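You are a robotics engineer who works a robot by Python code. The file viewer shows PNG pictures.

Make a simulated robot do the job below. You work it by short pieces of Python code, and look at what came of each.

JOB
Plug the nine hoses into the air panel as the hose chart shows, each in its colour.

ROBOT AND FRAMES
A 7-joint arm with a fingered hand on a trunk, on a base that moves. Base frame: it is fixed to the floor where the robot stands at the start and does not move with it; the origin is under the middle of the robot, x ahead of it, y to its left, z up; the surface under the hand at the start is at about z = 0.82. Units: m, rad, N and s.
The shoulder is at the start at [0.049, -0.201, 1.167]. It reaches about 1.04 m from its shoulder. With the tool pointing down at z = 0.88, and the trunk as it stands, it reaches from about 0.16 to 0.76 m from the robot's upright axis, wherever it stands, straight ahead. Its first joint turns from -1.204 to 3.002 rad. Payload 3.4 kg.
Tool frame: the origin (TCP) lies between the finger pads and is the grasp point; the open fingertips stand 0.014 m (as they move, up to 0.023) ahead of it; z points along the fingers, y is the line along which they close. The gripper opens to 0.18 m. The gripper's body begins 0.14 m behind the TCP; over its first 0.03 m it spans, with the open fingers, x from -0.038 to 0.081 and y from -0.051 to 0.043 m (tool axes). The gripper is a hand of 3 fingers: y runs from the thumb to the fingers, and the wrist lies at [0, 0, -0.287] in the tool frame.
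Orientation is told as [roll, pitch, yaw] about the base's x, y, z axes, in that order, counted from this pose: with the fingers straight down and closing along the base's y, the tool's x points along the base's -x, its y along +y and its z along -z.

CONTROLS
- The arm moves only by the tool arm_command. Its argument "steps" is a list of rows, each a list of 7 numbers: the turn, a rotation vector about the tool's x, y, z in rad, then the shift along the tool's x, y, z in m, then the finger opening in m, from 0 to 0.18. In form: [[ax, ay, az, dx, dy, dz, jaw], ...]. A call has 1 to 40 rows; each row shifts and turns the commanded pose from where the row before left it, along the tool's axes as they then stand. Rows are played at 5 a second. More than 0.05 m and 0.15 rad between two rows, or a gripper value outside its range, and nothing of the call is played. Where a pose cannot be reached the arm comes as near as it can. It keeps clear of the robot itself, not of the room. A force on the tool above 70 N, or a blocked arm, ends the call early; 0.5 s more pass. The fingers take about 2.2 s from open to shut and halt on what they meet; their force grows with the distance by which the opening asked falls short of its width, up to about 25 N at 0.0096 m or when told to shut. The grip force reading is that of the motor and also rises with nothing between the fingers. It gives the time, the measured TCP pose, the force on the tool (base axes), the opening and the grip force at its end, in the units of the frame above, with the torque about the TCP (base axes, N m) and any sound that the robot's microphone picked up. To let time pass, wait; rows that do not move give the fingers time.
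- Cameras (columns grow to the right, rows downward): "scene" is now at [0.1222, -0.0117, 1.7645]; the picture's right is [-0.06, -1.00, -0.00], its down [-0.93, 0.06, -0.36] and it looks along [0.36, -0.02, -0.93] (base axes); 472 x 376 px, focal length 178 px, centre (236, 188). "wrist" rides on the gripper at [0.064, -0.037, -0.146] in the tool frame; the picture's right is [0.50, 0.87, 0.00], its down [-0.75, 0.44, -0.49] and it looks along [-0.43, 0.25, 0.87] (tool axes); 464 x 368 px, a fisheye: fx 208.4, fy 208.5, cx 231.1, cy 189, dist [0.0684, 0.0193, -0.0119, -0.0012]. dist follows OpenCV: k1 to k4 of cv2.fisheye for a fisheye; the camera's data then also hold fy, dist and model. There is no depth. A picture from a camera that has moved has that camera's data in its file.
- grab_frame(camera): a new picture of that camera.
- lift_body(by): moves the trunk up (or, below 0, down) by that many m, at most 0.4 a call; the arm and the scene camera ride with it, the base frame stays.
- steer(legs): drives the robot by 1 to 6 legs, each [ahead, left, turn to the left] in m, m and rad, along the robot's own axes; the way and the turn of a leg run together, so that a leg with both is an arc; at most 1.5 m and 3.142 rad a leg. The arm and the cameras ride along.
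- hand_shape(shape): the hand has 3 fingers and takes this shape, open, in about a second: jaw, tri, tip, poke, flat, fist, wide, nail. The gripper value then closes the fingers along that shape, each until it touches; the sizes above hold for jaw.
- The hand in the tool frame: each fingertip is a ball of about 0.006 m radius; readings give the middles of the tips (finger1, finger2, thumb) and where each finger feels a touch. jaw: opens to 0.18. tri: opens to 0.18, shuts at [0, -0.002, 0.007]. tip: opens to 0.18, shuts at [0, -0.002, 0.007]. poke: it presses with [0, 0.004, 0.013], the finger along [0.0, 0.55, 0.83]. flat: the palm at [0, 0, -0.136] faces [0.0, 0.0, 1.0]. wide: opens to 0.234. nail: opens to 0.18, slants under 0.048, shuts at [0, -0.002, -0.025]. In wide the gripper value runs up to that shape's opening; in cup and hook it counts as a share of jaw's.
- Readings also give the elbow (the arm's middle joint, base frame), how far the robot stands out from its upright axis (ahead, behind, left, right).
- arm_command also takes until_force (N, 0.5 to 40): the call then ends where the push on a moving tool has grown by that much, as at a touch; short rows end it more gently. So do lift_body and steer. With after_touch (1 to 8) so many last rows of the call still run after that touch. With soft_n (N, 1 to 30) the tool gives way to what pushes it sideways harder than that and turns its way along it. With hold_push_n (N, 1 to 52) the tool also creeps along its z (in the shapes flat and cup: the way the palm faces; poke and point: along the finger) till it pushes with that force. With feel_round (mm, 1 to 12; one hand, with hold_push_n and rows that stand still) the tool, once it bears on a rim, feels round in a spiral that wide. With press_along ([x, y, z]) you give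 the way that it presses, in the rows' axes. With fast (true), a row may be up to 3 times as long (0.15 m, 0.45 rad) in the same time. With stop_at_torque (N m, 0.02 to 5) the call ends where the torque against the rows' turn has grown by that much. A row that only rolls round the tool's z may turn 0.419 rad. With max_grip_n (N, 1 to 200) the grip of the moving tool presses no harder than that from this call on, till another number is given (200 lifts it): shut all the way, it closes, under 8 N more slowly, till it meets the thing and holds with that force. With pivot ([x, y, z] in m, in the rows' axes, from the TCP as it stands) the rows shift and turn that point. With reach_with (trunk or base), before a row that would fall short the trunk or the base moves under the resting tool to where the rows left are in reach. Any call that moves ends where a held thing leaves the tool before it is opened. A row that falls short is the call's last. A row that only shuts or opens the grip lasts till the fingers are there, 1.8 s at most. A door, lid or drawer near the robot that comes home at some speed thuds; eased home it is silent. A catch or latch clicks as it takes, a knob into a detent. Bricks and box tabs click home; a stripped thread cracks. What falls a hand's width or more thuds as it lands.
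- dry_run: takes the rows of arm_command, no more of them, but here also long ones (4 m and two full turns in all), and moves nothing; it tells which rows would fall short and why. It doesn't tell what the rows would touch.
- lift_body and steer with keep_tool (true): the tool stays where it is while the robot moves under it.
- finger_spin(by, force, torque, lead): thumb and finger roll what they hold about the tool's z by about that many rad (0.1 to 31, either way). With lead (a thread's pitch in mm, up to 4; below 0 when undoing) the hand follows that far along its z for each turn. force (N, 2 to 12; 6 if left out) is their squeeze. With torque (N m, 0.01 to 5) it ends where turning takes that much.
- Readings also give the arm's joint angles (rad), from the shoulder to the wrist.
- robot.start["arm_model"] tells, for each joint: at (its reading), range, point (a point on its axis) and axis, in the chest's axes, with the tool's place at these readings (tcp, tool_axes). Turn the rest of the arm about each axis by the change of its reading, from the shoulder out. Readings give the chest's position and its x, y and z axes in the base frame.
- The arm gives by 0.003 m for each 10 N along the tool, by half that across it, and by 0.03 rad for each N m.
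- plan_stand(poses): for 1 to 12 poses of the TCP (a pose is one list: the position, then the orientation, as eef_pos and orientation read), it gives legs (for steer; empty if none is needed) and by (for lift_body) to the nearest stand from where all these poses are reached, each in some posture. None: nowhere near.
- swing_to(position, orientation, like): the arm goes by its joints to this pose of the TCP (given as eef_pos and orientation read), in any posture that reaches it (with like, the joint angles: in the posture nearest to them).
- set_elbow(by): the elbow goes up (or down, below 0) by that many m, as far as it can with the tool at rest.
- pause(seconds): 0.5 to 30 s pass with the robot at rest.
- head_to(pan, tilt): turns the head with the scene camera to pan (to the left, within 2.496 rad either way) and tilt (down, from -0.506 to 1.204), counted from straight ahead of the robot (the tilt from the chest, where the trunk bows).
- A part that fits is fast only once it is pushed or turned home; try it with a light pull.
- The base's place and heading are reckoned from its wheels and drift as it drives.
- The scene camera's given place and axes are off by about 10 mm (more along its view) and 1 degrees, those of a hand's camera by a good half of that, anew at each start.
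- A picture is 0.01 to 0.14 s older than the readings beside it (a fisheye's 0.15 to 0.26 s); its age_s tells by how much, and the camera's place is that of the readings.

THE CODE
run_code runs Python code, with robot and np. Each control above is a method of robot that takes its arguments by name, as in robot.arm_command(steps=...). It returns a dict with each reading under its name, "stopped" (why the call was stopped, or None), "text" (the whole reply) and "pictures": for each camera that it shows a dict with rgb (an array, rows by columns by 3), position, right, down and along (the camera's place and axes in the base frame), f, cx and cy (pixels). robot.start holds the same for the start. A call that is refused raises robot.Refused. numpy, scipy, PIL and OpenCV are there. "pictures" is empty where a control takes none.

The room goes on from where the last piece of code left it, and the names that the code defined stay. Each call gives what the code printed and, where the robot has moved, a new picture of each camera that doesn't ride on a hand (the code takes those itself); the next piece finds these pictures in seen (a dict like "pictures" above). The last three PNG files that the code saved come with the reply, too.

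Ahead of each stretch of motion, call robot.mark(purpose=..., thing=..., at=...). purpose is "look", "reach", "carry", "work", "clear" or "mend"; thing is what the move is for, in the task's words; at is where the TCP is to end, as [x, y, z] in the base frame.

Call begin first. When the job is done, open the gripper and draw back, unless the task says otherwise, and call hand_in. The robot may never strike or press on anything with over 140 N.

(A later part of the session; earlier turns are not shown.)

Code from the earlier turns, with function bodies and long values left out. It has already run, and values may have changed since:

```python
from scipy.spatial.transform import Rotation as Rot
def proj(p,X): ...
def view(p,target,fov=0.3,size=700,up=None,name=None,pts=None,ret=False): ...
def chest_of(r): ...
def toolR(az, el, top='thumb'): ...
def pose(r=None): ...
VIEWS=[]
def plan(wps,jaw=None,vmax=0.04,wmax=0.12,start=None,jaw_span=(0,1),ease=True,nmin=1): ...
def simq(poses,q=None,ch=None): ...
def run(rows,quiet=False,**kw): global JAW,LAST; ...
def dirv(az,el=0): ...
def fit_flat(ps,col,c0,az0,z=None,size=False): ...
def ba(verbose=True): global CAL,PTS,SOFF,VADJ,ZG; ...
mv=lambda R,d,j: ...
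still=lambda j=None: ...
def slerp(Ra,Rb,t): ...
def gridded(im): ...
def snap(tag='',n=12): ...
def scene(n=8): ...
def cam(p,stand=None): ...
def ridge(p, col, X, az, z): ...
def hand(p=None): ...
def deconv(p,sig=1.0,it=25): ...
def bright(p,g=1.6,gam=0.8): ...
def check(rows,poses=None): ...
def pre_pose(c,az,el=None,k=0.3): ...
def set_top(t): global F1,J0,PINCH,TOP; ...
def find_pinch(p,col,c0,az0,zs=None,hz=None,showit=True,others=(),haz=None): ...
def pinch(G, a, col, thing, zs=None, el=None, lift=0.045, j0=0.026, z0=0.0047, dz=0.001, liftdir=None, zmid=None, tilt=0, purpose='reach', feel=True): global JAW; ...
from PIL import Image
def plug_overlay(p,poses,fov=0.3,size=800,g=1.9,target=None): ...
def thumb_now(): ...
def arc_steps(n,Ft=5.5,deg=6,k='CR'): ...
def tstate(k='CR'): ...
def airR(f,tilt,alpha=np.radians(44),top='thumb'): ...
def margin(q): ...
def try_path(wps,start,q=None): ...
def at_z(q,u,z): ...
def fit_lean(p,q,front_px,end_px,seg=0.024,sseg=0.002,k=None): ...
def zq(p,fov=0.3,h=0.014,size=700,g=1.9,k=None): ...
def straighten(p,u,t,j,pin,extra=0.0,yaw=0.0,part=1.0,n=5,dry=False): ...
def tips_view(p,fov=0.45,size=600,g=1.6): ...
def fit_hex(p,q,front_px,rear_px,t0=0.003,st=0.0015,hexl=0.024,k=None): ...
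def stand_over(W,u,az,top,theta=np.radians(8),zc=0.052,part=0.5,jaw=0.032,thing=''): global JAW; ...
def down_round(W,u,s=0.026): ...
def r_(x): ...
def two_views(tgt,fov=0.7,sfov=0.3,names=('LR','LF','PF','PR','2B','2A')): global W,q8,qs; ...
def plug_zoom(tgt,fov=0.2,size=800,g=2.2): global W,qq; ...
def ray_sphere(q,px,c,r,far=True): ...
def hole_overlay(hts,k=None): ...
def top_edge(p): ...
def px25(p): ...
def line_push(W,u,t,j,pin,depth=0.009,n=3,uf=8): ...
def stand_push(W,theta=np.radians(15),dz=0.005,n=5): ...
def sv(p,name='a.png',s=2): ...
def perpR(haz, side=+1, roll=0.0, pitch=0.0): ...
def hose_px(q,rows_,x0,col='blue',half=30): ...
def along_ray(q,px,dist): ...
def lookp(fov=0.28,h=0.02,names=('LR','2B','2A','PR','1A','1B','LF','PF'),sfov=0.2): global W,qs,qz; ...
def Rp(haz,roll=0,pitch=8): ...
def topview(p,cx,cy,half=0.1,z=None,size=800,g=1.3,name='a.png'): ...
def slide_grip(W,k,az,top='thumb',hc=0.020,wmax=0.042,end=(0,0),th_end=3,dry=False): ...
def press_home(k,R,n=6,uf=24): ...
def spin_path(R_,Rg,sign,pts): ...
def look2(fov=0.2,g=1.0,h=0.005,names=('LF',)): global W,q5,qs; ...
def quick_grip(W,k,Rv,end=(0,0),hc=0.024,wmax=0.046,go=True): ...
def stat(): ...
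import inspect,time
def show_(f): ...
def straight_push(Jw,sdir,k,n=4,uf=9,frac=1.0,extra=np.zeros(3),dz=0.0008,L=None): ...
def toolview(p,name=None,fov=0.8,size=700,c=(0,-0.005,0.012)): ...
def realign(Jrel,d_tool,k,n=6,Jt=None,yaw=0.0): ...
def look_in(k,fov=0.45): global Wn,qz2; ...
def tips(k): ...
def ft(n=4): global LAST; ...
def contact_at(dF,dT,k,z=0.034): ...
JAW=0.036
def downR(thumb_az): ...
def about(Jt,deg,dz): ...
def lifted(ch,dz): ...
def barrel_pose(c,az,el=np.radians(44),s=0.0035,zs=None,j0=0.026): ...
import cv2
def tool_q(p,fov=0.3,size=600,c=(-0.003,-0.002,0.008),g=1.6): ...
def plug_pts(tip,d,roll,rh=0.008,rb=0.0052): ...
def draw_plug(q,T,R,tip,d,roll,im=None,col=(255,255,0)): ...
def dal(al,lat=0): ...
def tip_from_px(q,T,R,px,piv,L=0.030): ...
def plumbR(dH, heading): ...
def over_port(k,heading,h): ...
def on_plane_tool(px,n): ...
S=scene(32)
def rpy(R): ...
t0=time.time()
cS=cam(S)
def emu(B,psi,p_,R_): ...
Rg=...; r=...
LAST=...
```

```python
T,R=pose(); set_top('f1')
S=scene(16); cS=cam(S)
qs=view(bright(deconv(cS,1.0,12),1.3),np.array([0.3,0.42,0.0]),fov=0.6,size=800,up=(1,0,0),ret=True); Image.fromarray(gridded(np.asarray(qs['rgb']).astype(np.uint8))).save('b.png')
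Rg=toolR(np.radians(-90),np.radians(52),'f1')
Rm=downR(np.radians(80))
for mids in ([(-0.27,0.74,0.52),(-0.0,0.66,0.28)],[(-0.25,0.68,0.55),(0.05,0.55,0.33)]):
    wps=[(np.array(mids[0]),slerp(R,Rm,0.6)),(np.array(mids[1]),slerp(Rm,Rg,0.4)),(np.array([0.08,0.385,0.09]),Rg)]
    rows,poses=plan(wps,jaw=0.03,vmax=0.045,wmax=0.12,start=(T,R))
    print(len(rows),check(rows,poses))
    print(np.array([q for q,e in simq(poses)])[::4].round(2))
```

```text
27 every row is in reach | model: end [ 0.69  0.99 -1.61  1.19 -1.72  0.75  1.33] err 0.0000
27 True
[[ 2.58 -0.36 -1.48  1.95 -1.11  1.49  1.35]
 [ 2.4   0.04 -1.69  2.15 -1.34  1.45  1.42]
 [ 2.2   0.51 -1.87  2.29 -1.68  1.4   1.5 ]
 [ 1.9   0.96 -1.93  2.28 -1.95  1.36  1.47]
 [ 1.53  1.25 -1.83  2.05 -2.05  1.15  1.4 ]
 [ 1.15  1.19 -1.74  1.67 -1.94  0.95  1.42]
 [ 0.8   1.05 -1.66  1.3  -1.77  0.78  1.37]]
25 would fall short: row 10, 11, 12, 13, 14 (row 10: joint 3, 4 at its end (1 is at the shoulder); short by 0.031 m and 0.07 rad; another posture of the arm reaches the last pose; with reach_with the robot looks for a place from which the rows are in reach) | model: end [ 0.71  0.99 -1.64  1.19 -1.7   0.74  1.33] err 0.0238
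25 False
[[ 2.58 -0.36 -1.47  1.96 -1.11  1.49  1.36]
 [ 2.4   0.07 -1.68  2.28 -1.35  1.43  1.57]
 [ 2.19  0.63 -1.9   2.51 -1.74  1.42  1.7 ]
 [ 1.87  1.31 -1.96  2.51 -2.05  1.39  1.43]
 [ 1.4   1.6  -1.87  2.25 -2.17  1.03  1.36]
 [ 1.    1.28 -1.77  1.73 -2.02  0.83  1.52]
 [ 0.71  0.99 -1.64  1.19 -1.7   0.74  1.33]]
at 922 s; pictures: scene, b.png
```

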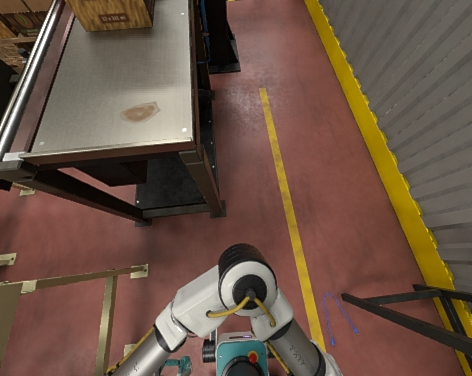

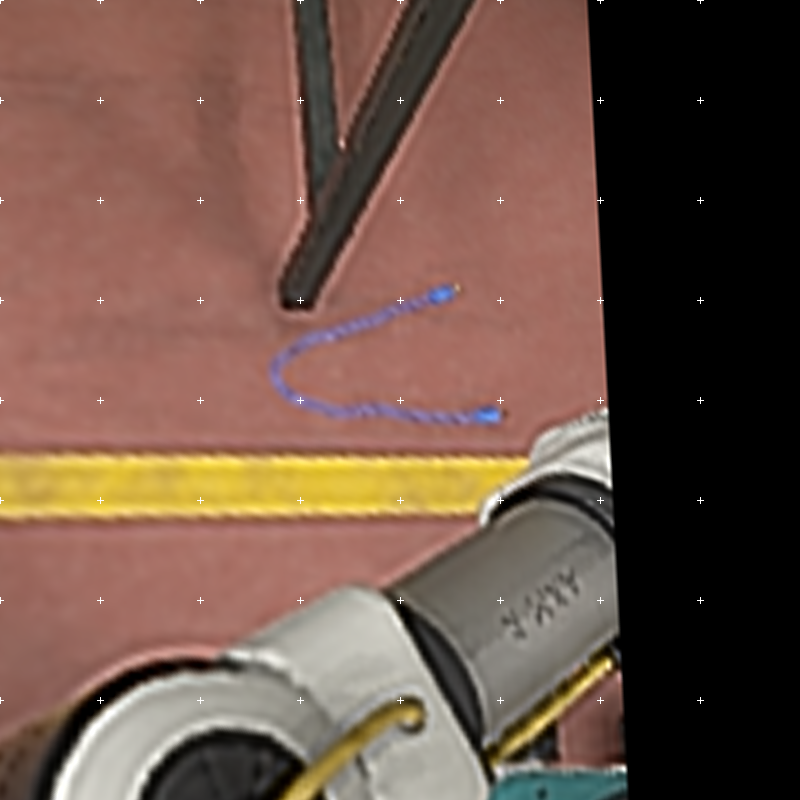

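```python
for n_,u in (('plugA',[487,415]),('legA',[440,419]),('legA',[380,411]),('apex',[275,375]),('plugB',[440,295]),('leg foot',[297,305])):
    print(n_,at_z(qs,u,0.005).round(3))
mids=[(-0.27,0.74,0.52),(-0.0,0.66,0.28)]
wps=[(np.array(mids[0]),slerp(R,Rm,0.6)),(np.array(mids[1]),slerp(Rm,Rg,0.4)),(np.array([0.08,0.385,0.09]),Rg)]
rows,poses=plan(wps,jaw=0.03,vmax=0.045,wmax=0.12,start=(T,R),jaw_span=(0,0.3))
run(rows+[still(0.03)]*2,quiet=True); print(LAST['text'])
```

```text
plugA [0.291 0.307 0.005]
legA [0.278 0.369 0.005]
legA [0.28  0.447 0.005]
apex [0.311 0.58  0.005]
plugB [0.454 0.367 0.005]
leg foot [0.41  0.556 0.005]
clock: 930.3
eef_pos: [0.0813, 0.3874, 0.0906]
orientation: [0.375, 0.564, 2.209]
contact_force: [0.1, 1.1, 0.2]
mean force: [-0.06, -0.24, -0.17]
wrist_torque: [-0.01, -0.01, 0.02]
gripper_width: 0.0303
grasp_force: 0.0
shape: jaw
fingertips: [[0.0183, 0.0101, 0.0059], [-0.0175, 0.0103, 0.0063], [0.0008, -0.0215, 0.007]]
joint angles: [0.998, 0.962, -2.11, 1.229, -1.525, 0.588, 1.395]
elbow: [0.1786, 0.6068, 0.6619]
joints allow a turn about the tool's z of: [1.745, -4.363]
trunk travel left (down, up): [-0.005, 0.537]
robot x, y, heading: [-0.3101, 0.3248, 1.611]
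stands out: [0.56, 0.29, 0.267, 0.583]
chest position: [-0.3143, 0.4896, 0.899]
chest axes: [[-0.0349, 0.8346, -0.5497], [-0.9993, -0.0382, 0.0055], [-0.0164, 0.5495, 0.8353]]
head pan, tilt: [-0.065, 1.201]
at 930 s; pictures: scene
```

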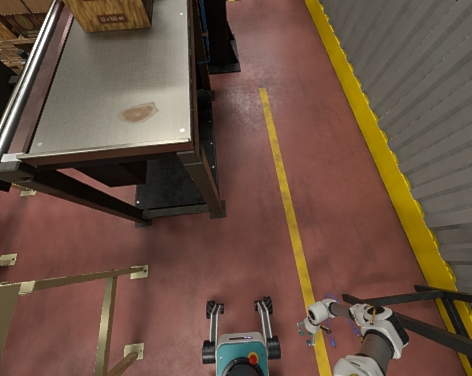

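```python
LAST=robot.set_elbow(by=-0.07); print(LAST['stopped'],LAST['elbow'],LAST['joint angles'],LAST['eef_pos'],LAST['stands out'])
```

```text
None [0.0799, 0.3428, 0.6036] [-0.072, 0.518, 0.054, 1.319, -2.595, 1.396, 0.904] [0.0824, 0.3866, 0.092] [0.559, 0.29, 0.267, 0.514]
at 933 s; pictures: scene
```

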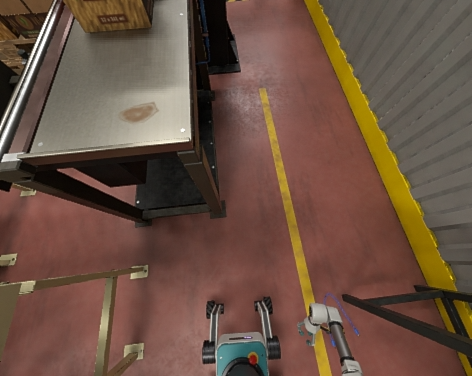

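```python
LAST=robot.steer(legs=[[0,-0.175,0]]); print(LAST['stopped'],LAST['robot x, y, heading'],LAST['eef_pos'],LAST['elbow'])
c=np.array([0.287,0.31,0.007]); az=np.radians(-84)
pre,Rg=pre_pose(c+[0,0.03,0],az); print(pre)
T,R=pose()
rows,poses=plan([(pre,Rg)],jaw=0.03,vmax=0.015,start=(T,R))
if not LAST['stopped'] and check(rows,poses):
    run(rows+[still(0.03)]*2,quiet=True); stat(); print(LAST['joint angles'],LAST['elbow'])
    W=snap('floor pre',24)
    topview(W,0.287,0.33,half=0.06,z=0.006,size=840,g=1.8)
    Image.fromarray(np.clip(bright(W,1.6)['rgb'],0,255).astype(np.uint8)).resize((1160,920),Image.LANCZOS).save('b.png')
```

```text
None [-0.1458, 0.3286, 1.612] [0.2506, 0.3911, 0.0916] [0.2519, 0.3479, 0.6044]
[0.30300075 0.37177844 0.05981171]
7 every row is in reach | model: end [ 0.14  0.8  -0.57  1.05 -2.22  1.04  0.98] err 0.0000
None w 0.0303 0.1 F [-0.26, 0.0, -0.59] [[0.018, 0.0104, 0.0074], [-0.0175, 0.0103, 0.0063], [0.0008, -0.0215, 0.007]] touch None pinch [0.2937 0.3773 0.053 ] None
[0.009, 0.578, -0.068, 1.107, -2.55, 1.225, 0.785] [0.2649, 0.3772, 0.5979]
at 937 s; hardest press of base, trunk or arm so far: 69 N; pictures: scene, a.png, b.png
```

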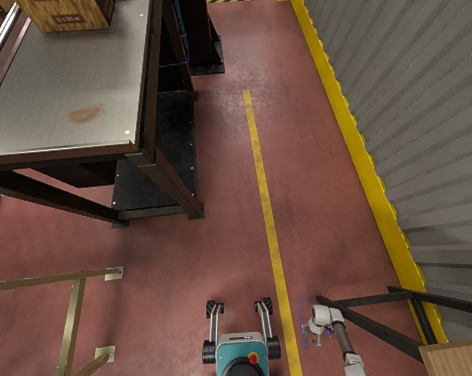

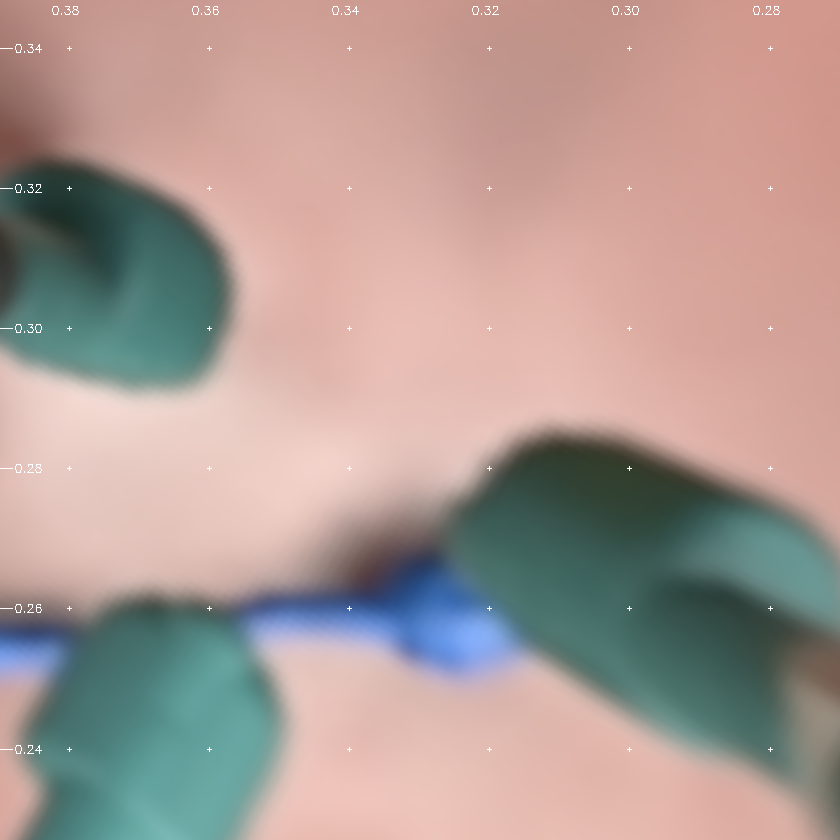

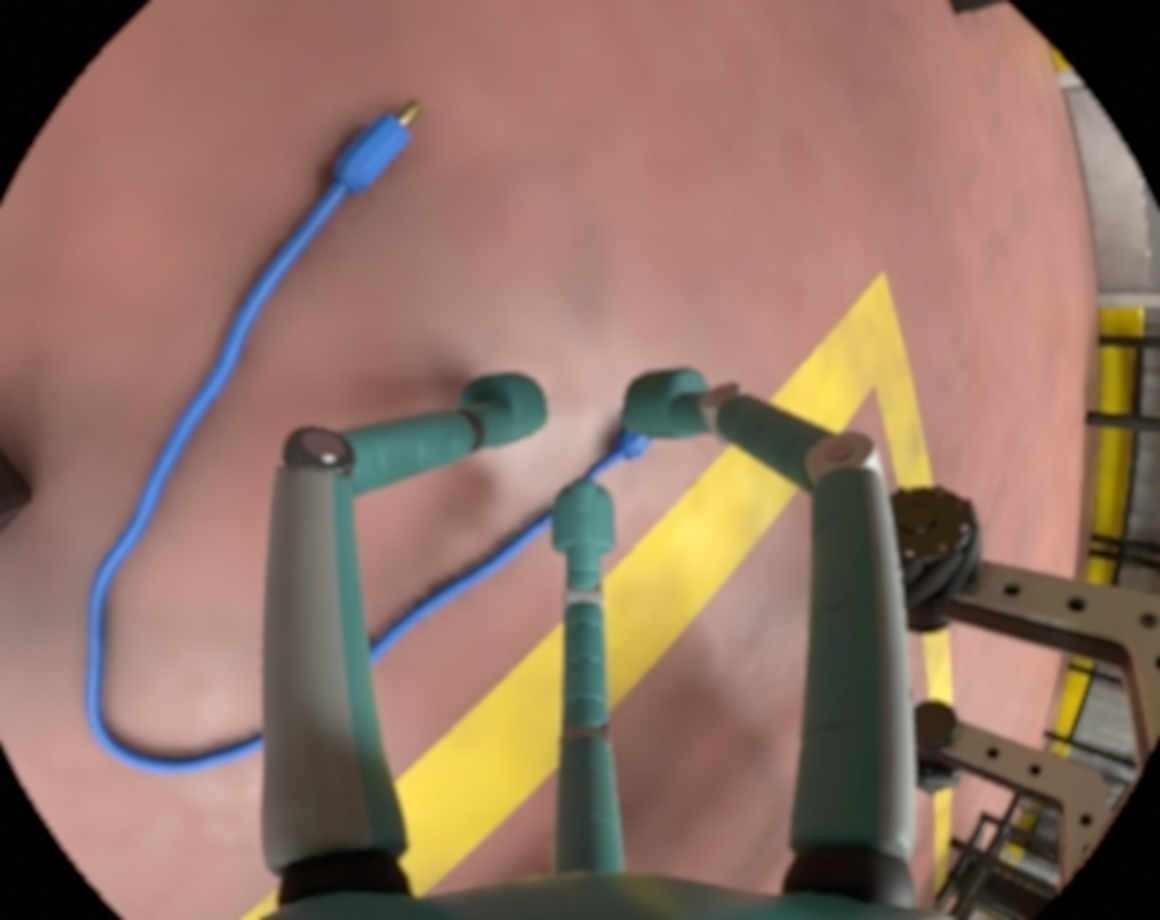

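```python
c=np.array([0.260,0.317,0.007]); az=np.radians(-86)
pre,Rg=pre_pose(c+[0,0.018,0],az,k=0.25); print(pre)
T,R=pose()
rows,poses=plan([(pre,Rg)],jaw=0.03,vmax=0.012,start=(T,R))
if check(rows,poses):
    run(rows+[still(0.03)]*2,quiet=True); stat(); print(LAST['eef_pos'],LAST['joint angles'],LAST['elbow'])
    W=snap('floor pre',24)
    topview(W,0.262,0.33,half=0.05,z=0.006,size=840,g=1.6,name='b.png')
    G,a=find_pinch(W,'b',np.array([0.26,0.317]),az,zs=0.0)
```

```text
[0.27411053 0.36299568 0.05300976]
5 every row is in reach | model: end [ 0.13  0.74 -0.52  1.02 -2.26  1.05  0.98] err 0.0000
stopped in row 1: the arm was blocked (forearm on something outside); the commanded pose is now the measured one w 0.0303 0.1 F [0.4, 0.0, 0.4] [[0.018, 0.0104, 0.0074], [-0.0175, 0.0103, 0.0063], [0.0008, -0.0215, 0.007]] touch None pinch [0.2789 0.3731 0.0491] None
[0.2788, 0.3754, 0.0553] [-0.003, 0.569, -0.086, 1.148, -2.562, 1.237, 0.824] [0.2619, 0.372, 0.5987]
plug [0.256  0.3227 0.007 ] az -90 hose az -82 pinch [0.2543 0.3537 0.0055] cost 5.2
at 939 s; hardest press of base, trunk or arm so far: 71 N; pictures: scene, b.png, a.png
```

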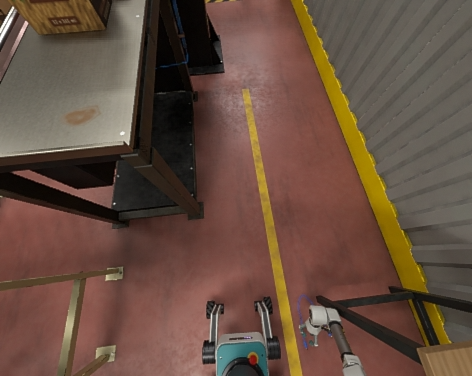

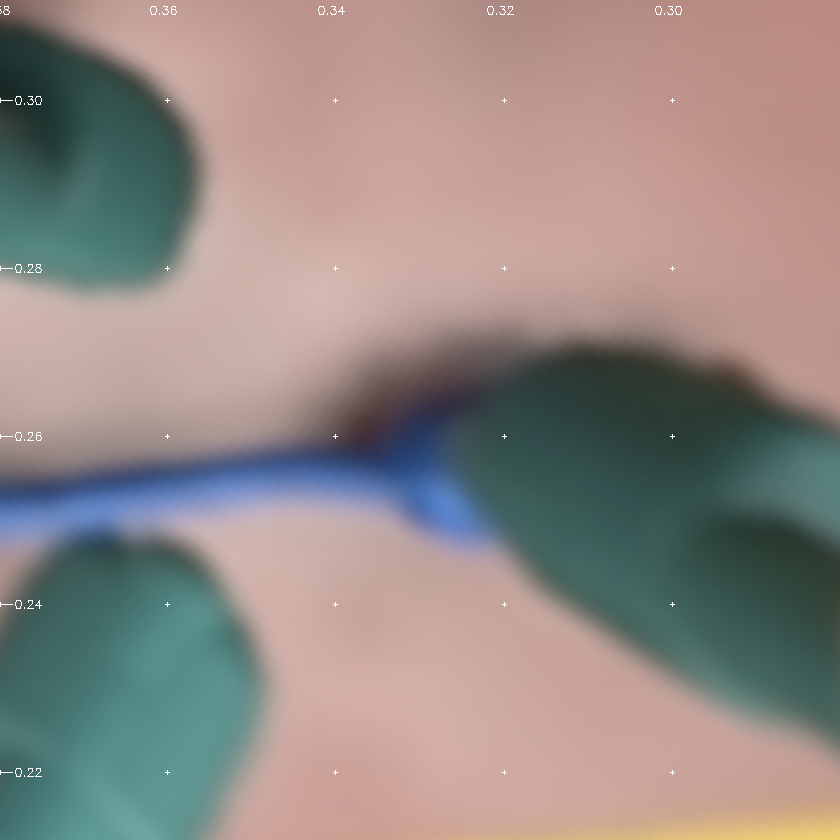

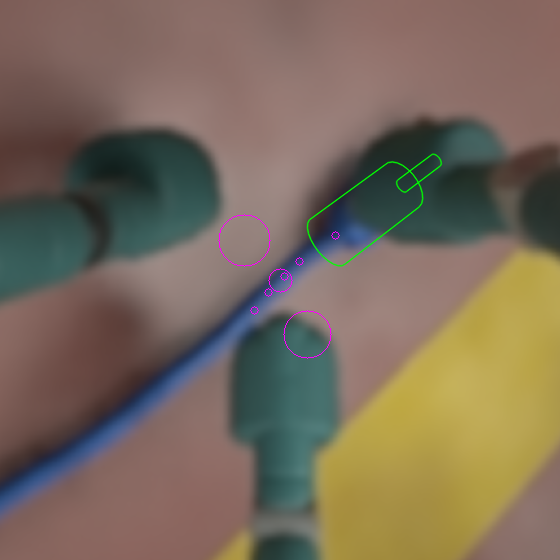

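```python
AM=robot.start['arm_model']
def joint_pts(q,ch):
    P=np.array(AM['point'],float); A=np.array(AM['axis'],float); tcp=np.array(AM['tcp'],float); at=np.array(AM['at'])
    P=np.vstack([P,tcp])
    for i in range(7):
        M=Rot.from_rotvec(A[i]*(q[i]-at[i])).as_matrix()
        P[i+1:]=P[i]+(P[i+1:]-P[i])@M.T; A[i+1:]=A[i+1:]@M.T
    return ch[0]+P@ch[1].T, A@ch[1].T
P_,A_=joint_pts(np.array(LAST['joint angles']),chest_of(LAST)); print(P_.round(3)); print(A_.round(2)); print(LAST['stands out'])
S=scene(24); cS=cam(S)
qs=view(bright(deconv(cS,1.0,12),1.5),np.array([0.32,0.5,0.25]),fov=0.6,size=900,up=(1,0,0),ret=True)
im=np.ascontiguousarray(gridded(np.asarray(qs['rgb']).astype(np.uint8)))
for X in P_[3:]: cv2.circle(im,tuple(np.round(proj(qs,X)).astype(int)),5,(255,0,0),2)
Image.fromarray(im).save('b.png')
cW=cam(W); Image.fromarray(np.clip(bright(W,1.8)['rgb'],0,255).astype(np.uint8)).resize((1160,920),Image.LANCZOS).save('a.png')
print(S['position'])
```

```text
[[-0.023  0.514  0.89 ]
 [ 0.051  0.517  0.889]
 [ 0.115  0.466  0.808]
 [ 0.262  0.373  0.599]
 [ 0.294  0.413  0.493]
 [ 0.261  0.551  0.287]
 [ 0.264  0.517  0.243]
 [ 0.275  0.377  0.058]]
[[ 1.    0.04 -0.  ]
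 [ 0.03 -0.84  0.55]
 [ 0.56 -0.44 -0.7 ]
 [ 0.83  0.4   0.4 ]
 [ 0.13  0.55 -0.82]
 [-0.99  0.07 -0.11]
 [ 0.05 -0.6  -0.8 ]]
[0.559, 0.29, 0.267, 0.523]
[-0.1499  0.8529  1.4147]
at 939 s; hardest press of base, trunk or arm so far: 71 N; pictures: b.png, a.png
```

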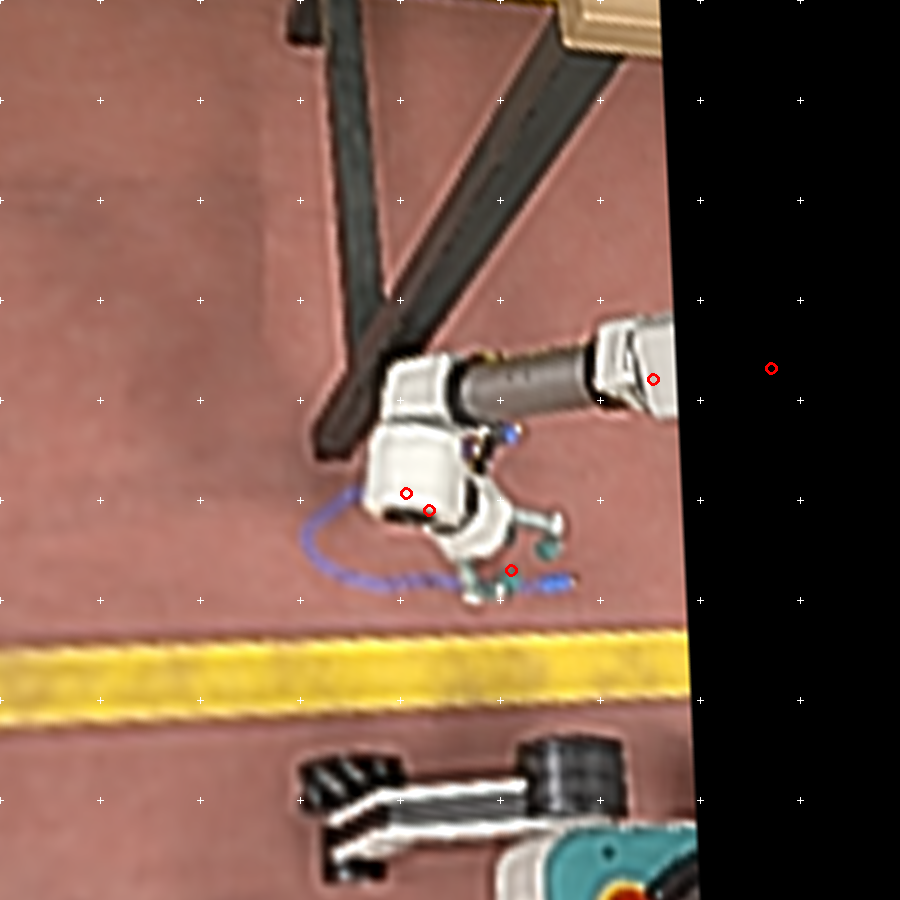

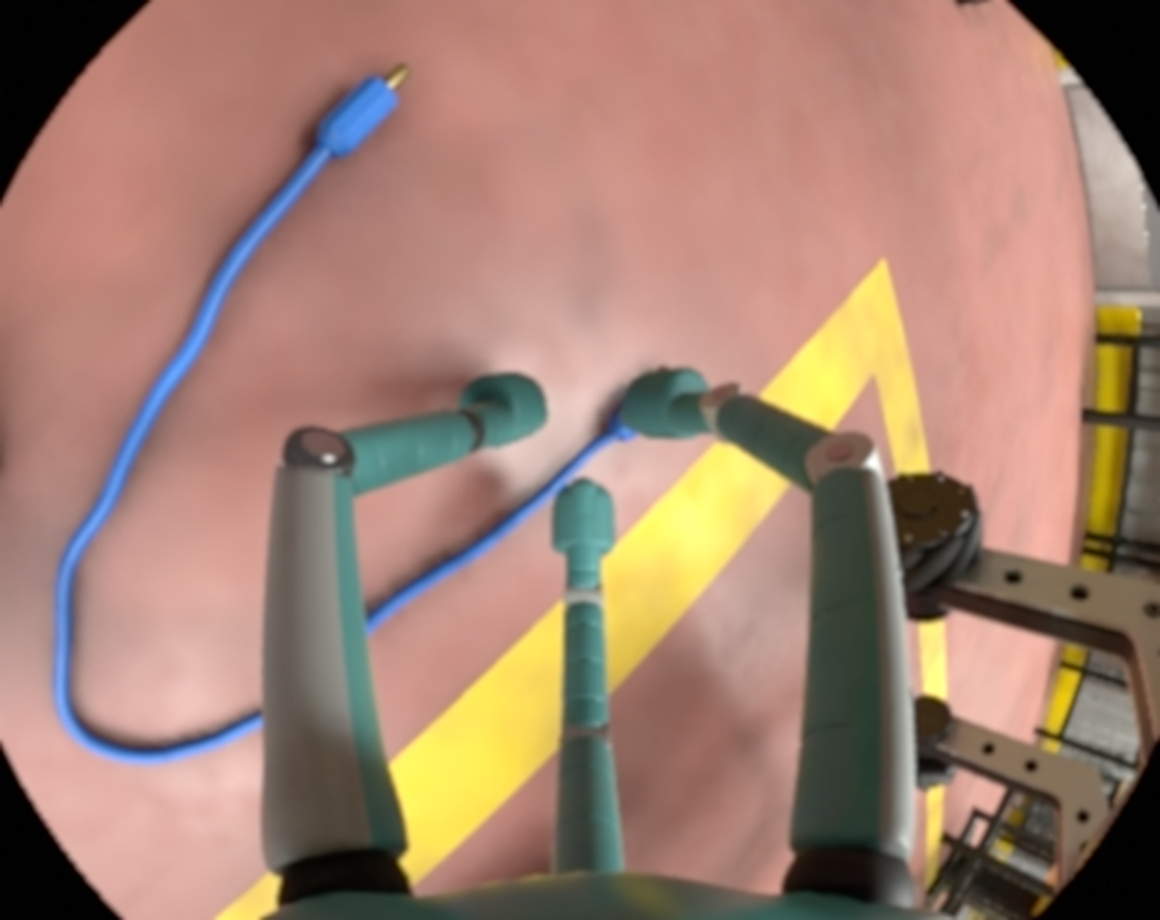

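```python
ok=pinch(np.array([0.2538,0.354,0.005]),np.radians(-83),'b','blue hose on the floor',zs=0.0,lift=0.04,liftdir=(-0.3,0,0.95),purpose='mend'); print(ok,LAST['elbow'])
```

```text
10 every row is in reach
None touch [2.21, 0.19, 7.64] z 0.0189 0.0162
None w 0.0084 grip 24.5 F [0.8, 2.4, 1.7] [[0.0038, 0.0014, 0.0038], [-0.0034, 0.0026, 0.0048], [-0.0002, -0.0043, 0.0036]] 943.3
stopped in row 3: the held thing left the tool; the commanded pose is now the measured one w 0.0 grip 10.6 [[0.0062, 0.0014, 0.0089], [-0.0047, 0.0038, 0.0078], [-0.0004, -0.0077, 0.0079]] [0.075, 0.56, -0.276, 1.037, -2.559, 1.133, 0.93]
True [0.2532, 0.3918, 0.5833]
at 944 s; hardest press of base, trunk or arm so far: 71 N; pictures: scene, a.png
```

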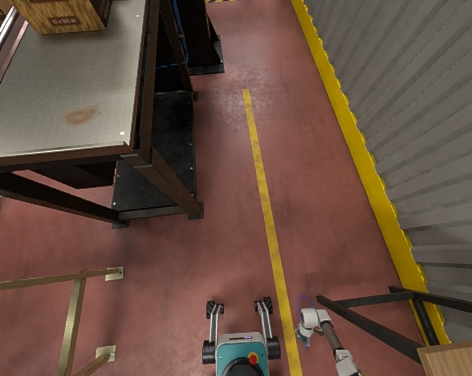

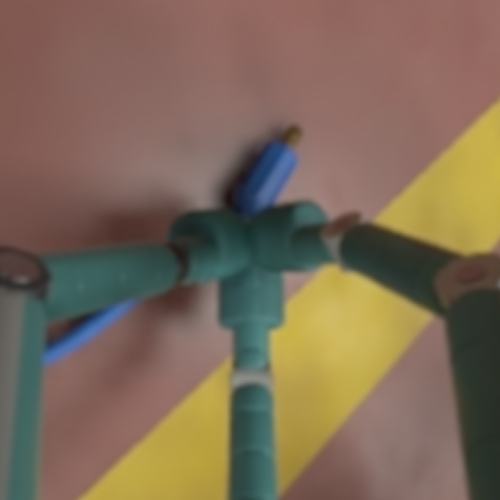

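```python
T,R=pose()
pre,Rg=pre_pose(np.array([0.256,0.335,0.010]),np.radians(-83),k=0.2); pre[0]=min(pre[0],0.262)
rows,poses=plan([(pre,Rg)],jaw=0.03,vmax=0.012,start=(T,R)); print(T,pre)
run([list(r[:6])+[0.03] for r in rows]+[still(0.03)]*2,quiet=True); stat()
Wp=W; W=snap('floor pre',24)
topview(W,0.262,0.33,half=0.05,z=0.008,size=840,g=1.6,name='b.png')
G,a=find_pinch(W,'b',np.array([0.26,0.317]),np.radians(-75),zs=0.003)
prev=[v for v in VIEWS if v['tag']=='floor pre']
for zz in (0.007,0.010,0.013):
    print(zz,[np.round(fit_flat([cam(v)],'b',np.array([0.42,0.365]),np.radians(-70),z=zz)[0],4).tolist() for v in (prev[0],prev[-1])])
```

```text
[0.2502 0.3546 0.0249] [0.262      0.36033876 0.04920781]
None w 0.0299 0.1 F [-0.18, -0.62, 0.24] [[0.0176, 0.0114, 0.0069], [-0.0184, 0.0103, 0.0063], [0.0, -0.0216, 0.0072]] touch None pinch [0.2614 0.357  0.0422] None
plug [0.2636 0.3196 0.01  ] az -73 hose az -81 pinch [0.2573 0.3499 0.0085] cost 14.3
0.007 [[0.4208, 0.3774, -1.1188], [0.422, 0.3755, -1.1227]]
0.01 [[0.4198, 0.3786, -1.1187], [0.4203, 0.3765, -1.1209]]
0.013 [[0.4189, 0.3797, -1.1188], [0.4187, 0.3775, -1.1201]]
at 946 s; hardest press of base, trunk or arm so far: 71 N; pictures: scene, b.png, a.png
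```

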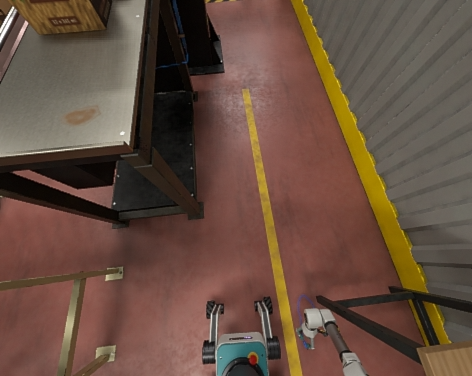

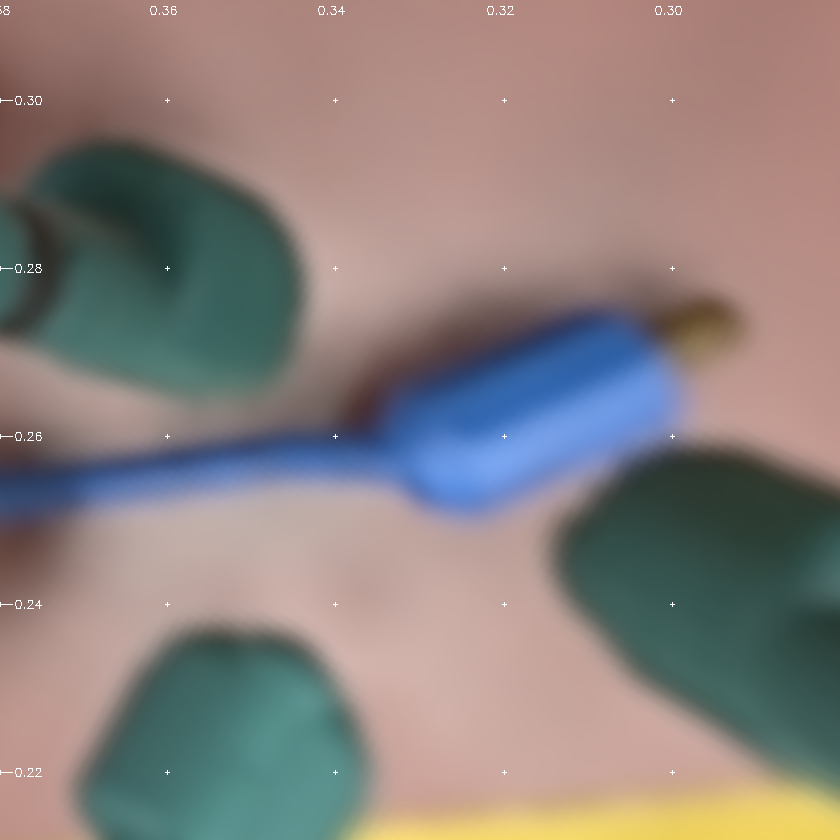

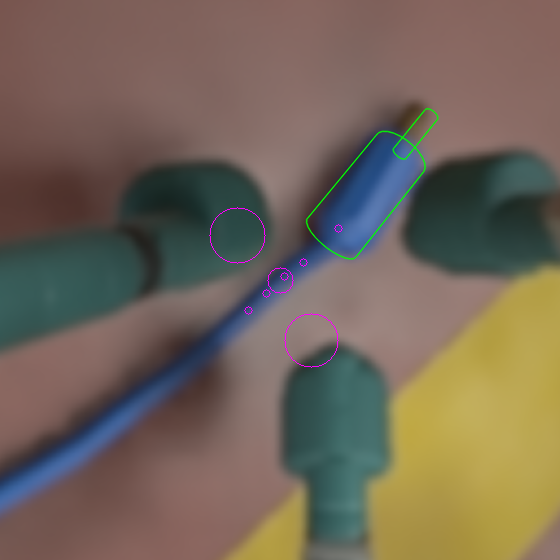

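```python
ok=pinch(np.array([0.2568,0.3545,0.008]),np.radians(-82),'b','blue hose on the floor',zs=0.0025,lift=0.035,liftdir=(-0.3,0,0.95),purpose='mend',dz=0.0015); print(ok,LAST['elbow'])
```

```text
8 every row is in reach
None touch [1.22, -0.26, 5.29] z 0.0181 0.0187
None w 0.0001 grip 0.0 F [1.1, 4.9, 10.4] [[0.0075, 0.0022, 0.0094], [-0.0018, 0.0037, 0.0057], [0.0001, -0.0041, 0.0087]] 950.3
False [0.2507, 0.3978, 0.5795]
at 950 s; hardest press of base, trunk or arm so far: 71 N; pictures: scene
```

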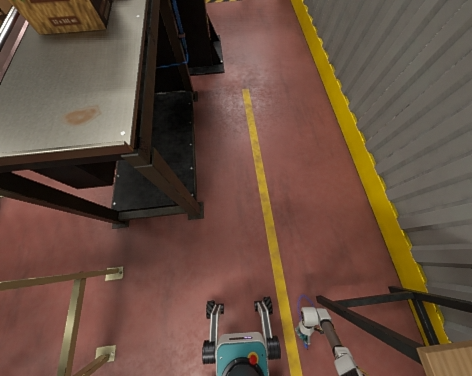

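```python
Wc=snap('missed',12); qA=toolview(Wc,fov=0.6,size=700)
T,R=pose(); print(T,np.degrees(np.arcsin(-R[2,2])),LAST['touch'] if 'touch' in LAST else None)
run([mv(R,[0,0,0.006],0.003),mv(R,[0,0,0.006],0.016),mv(R,[0,0,0.003],0.026),still(0.026),still(0.026)],quiet=True); stat()
W=snap('floor pre',24); qB=toolview(W,fov=0.6,size=700)
Image.fromarray(np.hstack([gridded(qA['rgb']),gridded(qB['rgb'])])).save('a.png')
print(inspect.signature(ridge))
prev=[v for v in VIEWS if v['tag']=='floor pre']
for y in (0.345,0.355,0.365,0.38,0.40):
    print(y,[[round(float(ridge(cam(v),'b',np.array([0.257-(y-0.35)*0.14,y,hz]),np.radians(-82),hz)[0]),4) for v in prev] for hz in (0.005,0.009)])
```

```text
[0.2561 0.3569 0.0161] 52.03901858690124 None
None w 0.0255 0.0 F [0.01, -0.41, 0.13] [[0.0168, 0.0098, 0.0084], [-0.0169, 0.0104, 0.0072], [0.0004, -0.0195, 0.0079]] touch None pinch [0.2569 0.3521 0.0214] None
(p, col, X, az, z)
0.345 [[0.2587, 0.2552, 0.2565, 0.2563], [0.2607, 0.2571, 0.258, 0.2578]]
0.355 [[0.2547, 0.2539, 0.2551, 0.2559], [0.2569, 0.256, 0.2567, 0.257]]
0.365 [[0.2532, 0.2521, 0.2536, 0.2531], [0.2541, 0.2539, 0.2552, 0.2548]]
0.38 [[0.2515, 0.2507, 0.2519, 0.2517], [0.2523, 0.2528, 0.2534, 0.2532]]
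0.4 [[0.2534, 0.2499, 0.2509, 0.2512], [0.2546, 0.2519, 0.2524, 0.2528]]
at 952 s; hardest press of base, trunk or arm so far: 71 N; pictures: scene, a.png
```

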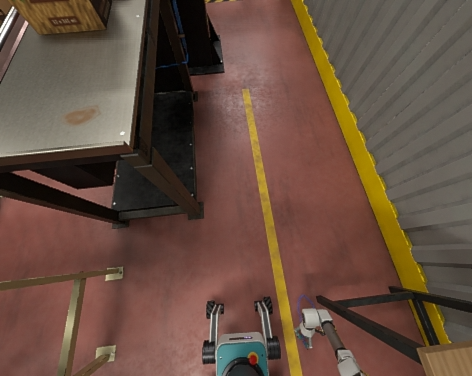

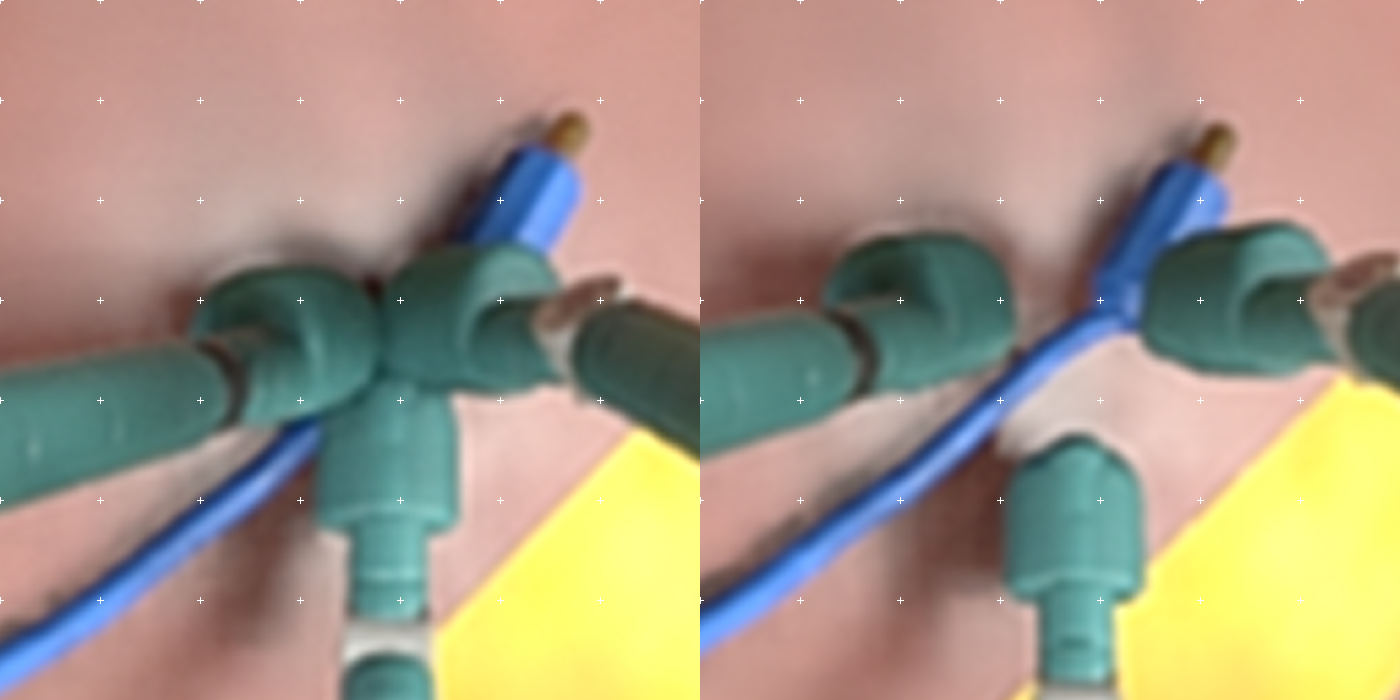

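```python
x,cost=fit_flat([cam(W)],'b',np.array([0.2636,0.3196]),np.radians(-73),z=0.009); print(np.round(x,4),np.degrees(x[2]),cost)
def crossR(az,el=np.pi/2):
    # pin toward the tool's -x; fingers lean forward by 90-el
    d=dirv(az); z=np.cos(el)*d+np.array([0,0,-np.sin(el)]); x=-(np.sin(el)*d+np.array([0,0,np.cos(el)]))
    return np.c_[x,np.cross(z,x),z]
def cross_pose(c,az,zs,s=0.034,el=np.pi/2):
    Rg=crossR(az,el); g=np.array([c[0],c[1],zs+0.007])+dirv(az)*(0.0285-s)
    P=g-Rg@np.array([0,-0.0045,0.0075]); return P,Rg
c=np.array(x[:2]); az=x[2]
P,Rg=cross_pose(c,az,0.002); print(P)
T,R=pose()
Rup=downR(np.radians(60))
for sgn,mids in ((1,(60,110,155)),(-1,(-20,-70,-120))):
    wps=[(T+[-0.003,-0.005,0.02],slerp(R,downR(np.radians(mids[0])),0.5)),(P+[-0.005,0.01,0.05],downR(np.radians(mids[1]))),(P+[0,0,0.045],downR(np.radians(mids[2]))),(P+[0,0,0.035],Rg)]
    rows,poses=plan(wps,jaw=0.034,vmax=0.02,wmax=0.14,start=(T,R))
    print(sgn,len(rows),check(rows,poses))
```

```text
[ 0.2638  0.3183 -1.2561] -71.97050875627748 10.090993741750717
[0.26639707 0.32489702 0.0165    ]
24 every row is in reach | model: end [-0.38  0.73 -0.34  1.2  -2.28  0.11 -1.92] err 0.0000
1 24 True
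28 every row is in reach | model: end [-0.18 -0.16  1.03  1.21 -2.34  0.82  2.9 ] err 0.0000
-1 28 True
at 952 s; hardest press of base, trunk or arm so far: 71 N; pictures: scene
```

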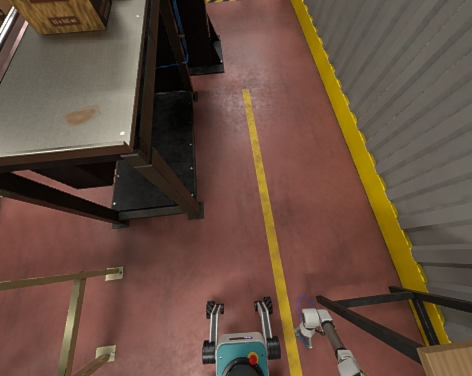

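```python
mids=(60,110,155)
wps=[(T+[-0.003,-0.005,0.02],slerp(R,downR(np.radians(mids[0])),0.5)),(P+[-0.005,0.01,0.05],downR(np.radians(mids[1]))),(P+[0,0,0.045],downR(np.radians(mids[2]))),(P+[0,0,0.035],Rg)]
rows,poses=plan(wps,jaw=0.034,vmax=0.02,wmax=0.14,start=(T,R))
qs_=simq(poses)
for q,e in qs_[::4]: 
    P_,A_=joint_pts(q,chest_of(LAST)); print(P_[3].round(2),P_[4].round(2),P_[5].round(2),(P_[5]-A_[5]*0.11).round(2))
robot.mark(purpose='mend',thing='plug of the blue hose on the floor',at=[float(v) for v in P])
run(rows+[still(0.034)]*2,quiet=True); stat(); print(LAST['joint angles'],LAST['elbow'],LAST['eef_pos'])
W=snap('floor cross',24)
x,cost=fit_flat([cam(W)],'b',c,az,z=0.009); print(np.round(x,4),np.degrees(x[2]),cost)
topview(W,0.264,0.32,half=0.045,z=0.009,size=720,g=1.6)
```

```text
[0.27 0.4  0.6 ] [0.3  0.42 0.49] [0.23 0.52 0.26] [0.34 0.53 0.27]
[0.33 0.37 0.67] [0.34 0.39 0.55] [0.23 0.42 0.33] [0.33 0.48 0.32]
[0.33 0.34 0.7 ] [0.34 0.35 0.58] [0.24 0.37 0.35] [0.33 0.43 0.35]
[0.32 0.31 0.71] [0.34 0.31 0.59] [0.26 0.33 0.35] [0.37 0.36 0.35]
[0.31 0.3  0.7 ] [0.34 0.3  0.59] [0.27 0.33 0.35] [0.38 0.33 0.35]
[0.31 0.3  0.7 ] [0.33 0.29 0.58] [0.27 0.32 0.34] [0.38 0.33 0.34]
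None w 0.0322 0.0 F [-0.13, 0.1, 0.15] [[0.0191, 0.0107, 0.0082], [-0.0205, 0.0115, 0.0067], [0.0005, -0.0233, 0.0061]] touch None pinch [0.2657 0.3242 0.0459] None
[-0.342, 0.81, -0.429, 1.311, -2.808, 0.18, -1.29] [0.3292, 0.3268, 0.6982] [0.2661, 0.3261, 0.0522]
[ 0.2618  0.318  -1.203 ] -68.92883105075167 10.142041039466857
at 957 s; hardest press of base, trunk or arm so far: 71 N; pictures: scene, a.png
```

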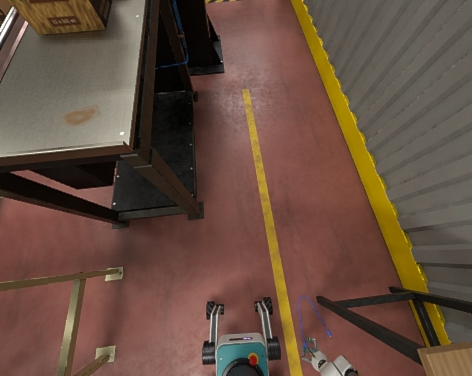

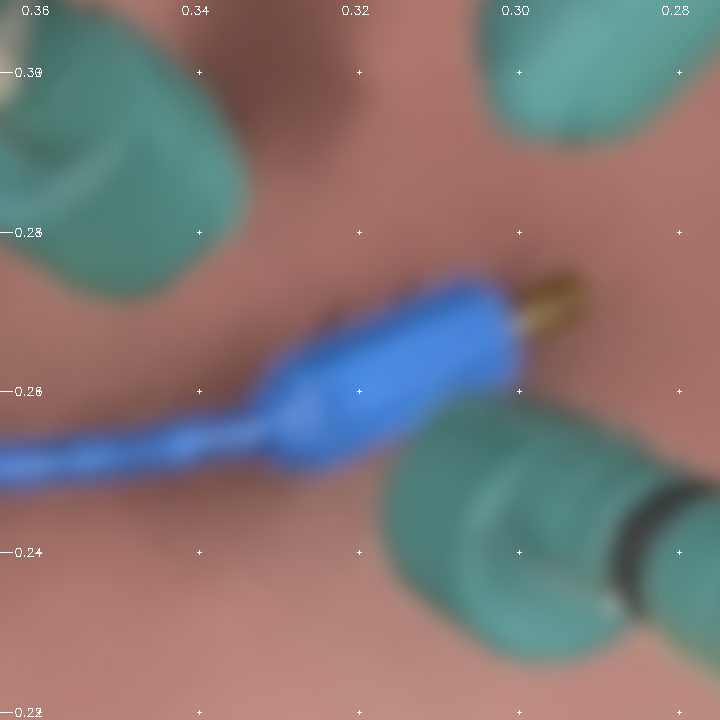

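```python
def cross_down(c,az,zs,s=0.034,j0=0.034):
    P,Rg=cross_pose(c,az,zs,s); T,R=pose()
    rows,poses=plan([(P+[0,0,0.012],Rg),(P+[0,0,0.002],Rg)],jaw=j0,vmax=0.014,start=(T,R))
    rows=[list(r[:6])+[j0] for r in rows]+[mv(Rg,[0,0,-0.0015],j0)]*2
    if not check(rows,poses): return False
    run(rows+[still(j0)]*2,quiet=True,until_force=5); stat(); print('z',LAST['eef_pos'],'target',P.round(4))
    return True
cross_down(np.array([0.262,0.318]),np.radians(-68),0.002)
Wq=snap('down',12); topview(Wq,0.264,0.32,half=0.04,z=0.009,size=640,g=1.6)
```

```text
7 every row is in reach | model: end [-0.21  0.74 -0.55  1.05 -2.25  0.04 -1.92] err 0.0000
None w 0.0322 0.0 F [-0.11, 0.11, 0.09] [[0.0191, 0.0107, 0.0082], [-0.0205, 0.0115, 0.0067], [0.0005, -0.0233, 0.0061]] touch None pinch [0.264  0.3225 0.0092] None
z [0.2643, 0.3245, 0.0155] target [0.2641 0.3248 0.0165]
at 959 s; hardest press of base, trunk or arm so far: 71 N; pictures: scene, a.png
```

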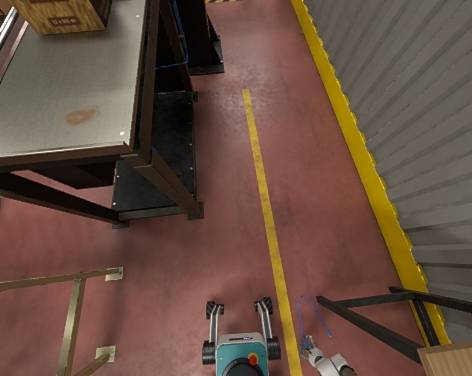

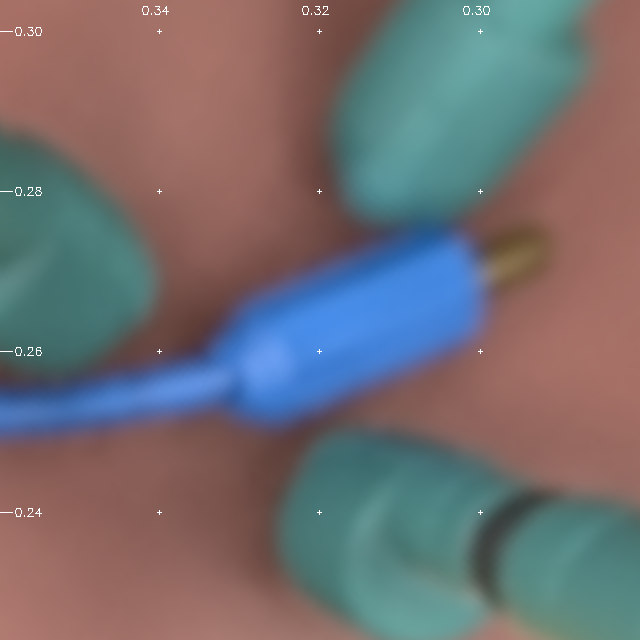

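```python
T,R=pose()
run([mv(R,[0,0,-0.002],0.034),still(0.034),still(0.034)],quiet=True); stat(); print(LAST['eef_pos'])
fz=LAST['mean force'][2]
run([mv(R,[0,0,max(fz-0.5,0)*0.00033],0.028),still(0.010),still(0.010),still(0.010)],quiet=True,max_grip_n=10); stat()
Wq=snap('closed',12); topview(Wq,0.264,0.32,half=0.04,z=0.008,size=640,g=1.6)
```

```text
None w 0.0332 0.1 F [-0.04, 0.66, 4.17] [[0.0196, 0.0122, 0.0072], [-0.0205, 0.0115, 0.0067], [0.0005, -0.0233, 0.0061]] touch [[0.0197, 0.0111, 0.0142], [-0.0197, 0.0107, 0.0152], None] pinch [0.2644 0.3217 0.0086] None
[0.2647, 0.3237, 0.0149]
None w 0.0217 6.5 F [0.09, 0.14, -0.1] [[0.0106, 0.0076, 0.0056], [-0.0079, 0.0062, 0.0053], [-0.0001, -0.0158, 0.006]] touch [[0.0059, 0.0048, 0.0062], [-0.0066, 0.0021, 0.0058], [-0.0013, -0.0117, 0.0056]] pinch [0.264  0.3216 0.0088] None
at 961 s; hardest press of base, trunk or arm so far: 71 N; pictures: scene, a.png
```

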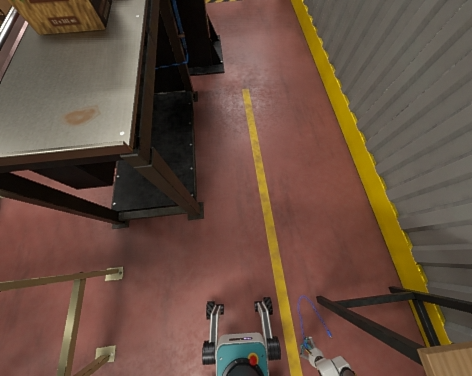

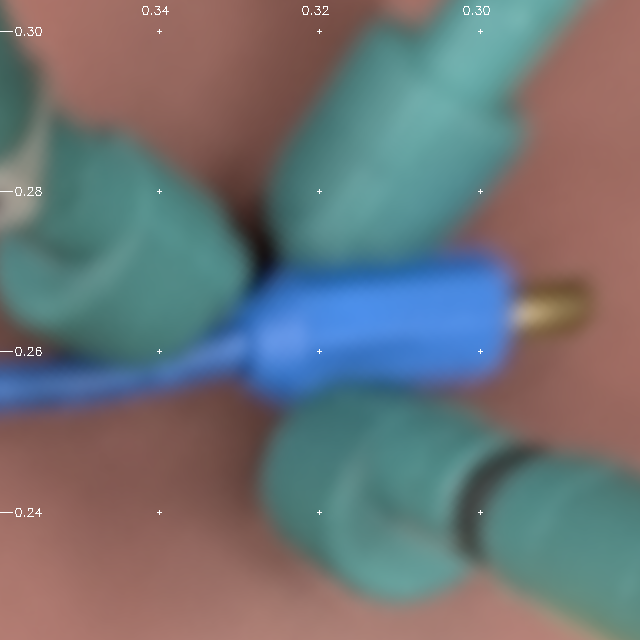

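```python
T,R=pose()
run([mv(R,[0,0,0.006],JAW),mv(R,[-0.006,0,0.012],JAW),mv(R,[-0.014,0,0.016],JAW),mv(R,[-0.012,0,0.012],JAW),still(),still()],quiet=True); stat(); print(LAST['elbow'],LAST['joint angles'])
W=snap('lifted',16)
qn,Tn_,Rn_=tool_q(W,fov=0.5,size=800,c=(-0.008,-0.003,0.008),g=1.6)
Image.fromarray(gridded(np.asarray(qn['rgb']).astype(np.uint8))).save('a.png')
```

```text
None w 0.02 6.7 F [-0.32, 0.47, 0.39] [[0.0089, 0.0078, 0.0057], [-0.0079, 0.0062, 0.0053], [-0.0005, -0.015, 0.0065]] touch [[0.0047, 0.0055, 0.0062], [-0.0064, 0.002, 0.0054], [-0.001, -0.0121, 0.0065]] pinch [0.2321 0.3213 0.0549] None
[0.2847, 0.2681, 0.7027] [-0.468, 0.63, -0.175, 1.356, -2.573, 0.243, -1.834]
at 963 s; hardest press of base, trunk or arm so far: 71 N; pictures: scene, a.png
```

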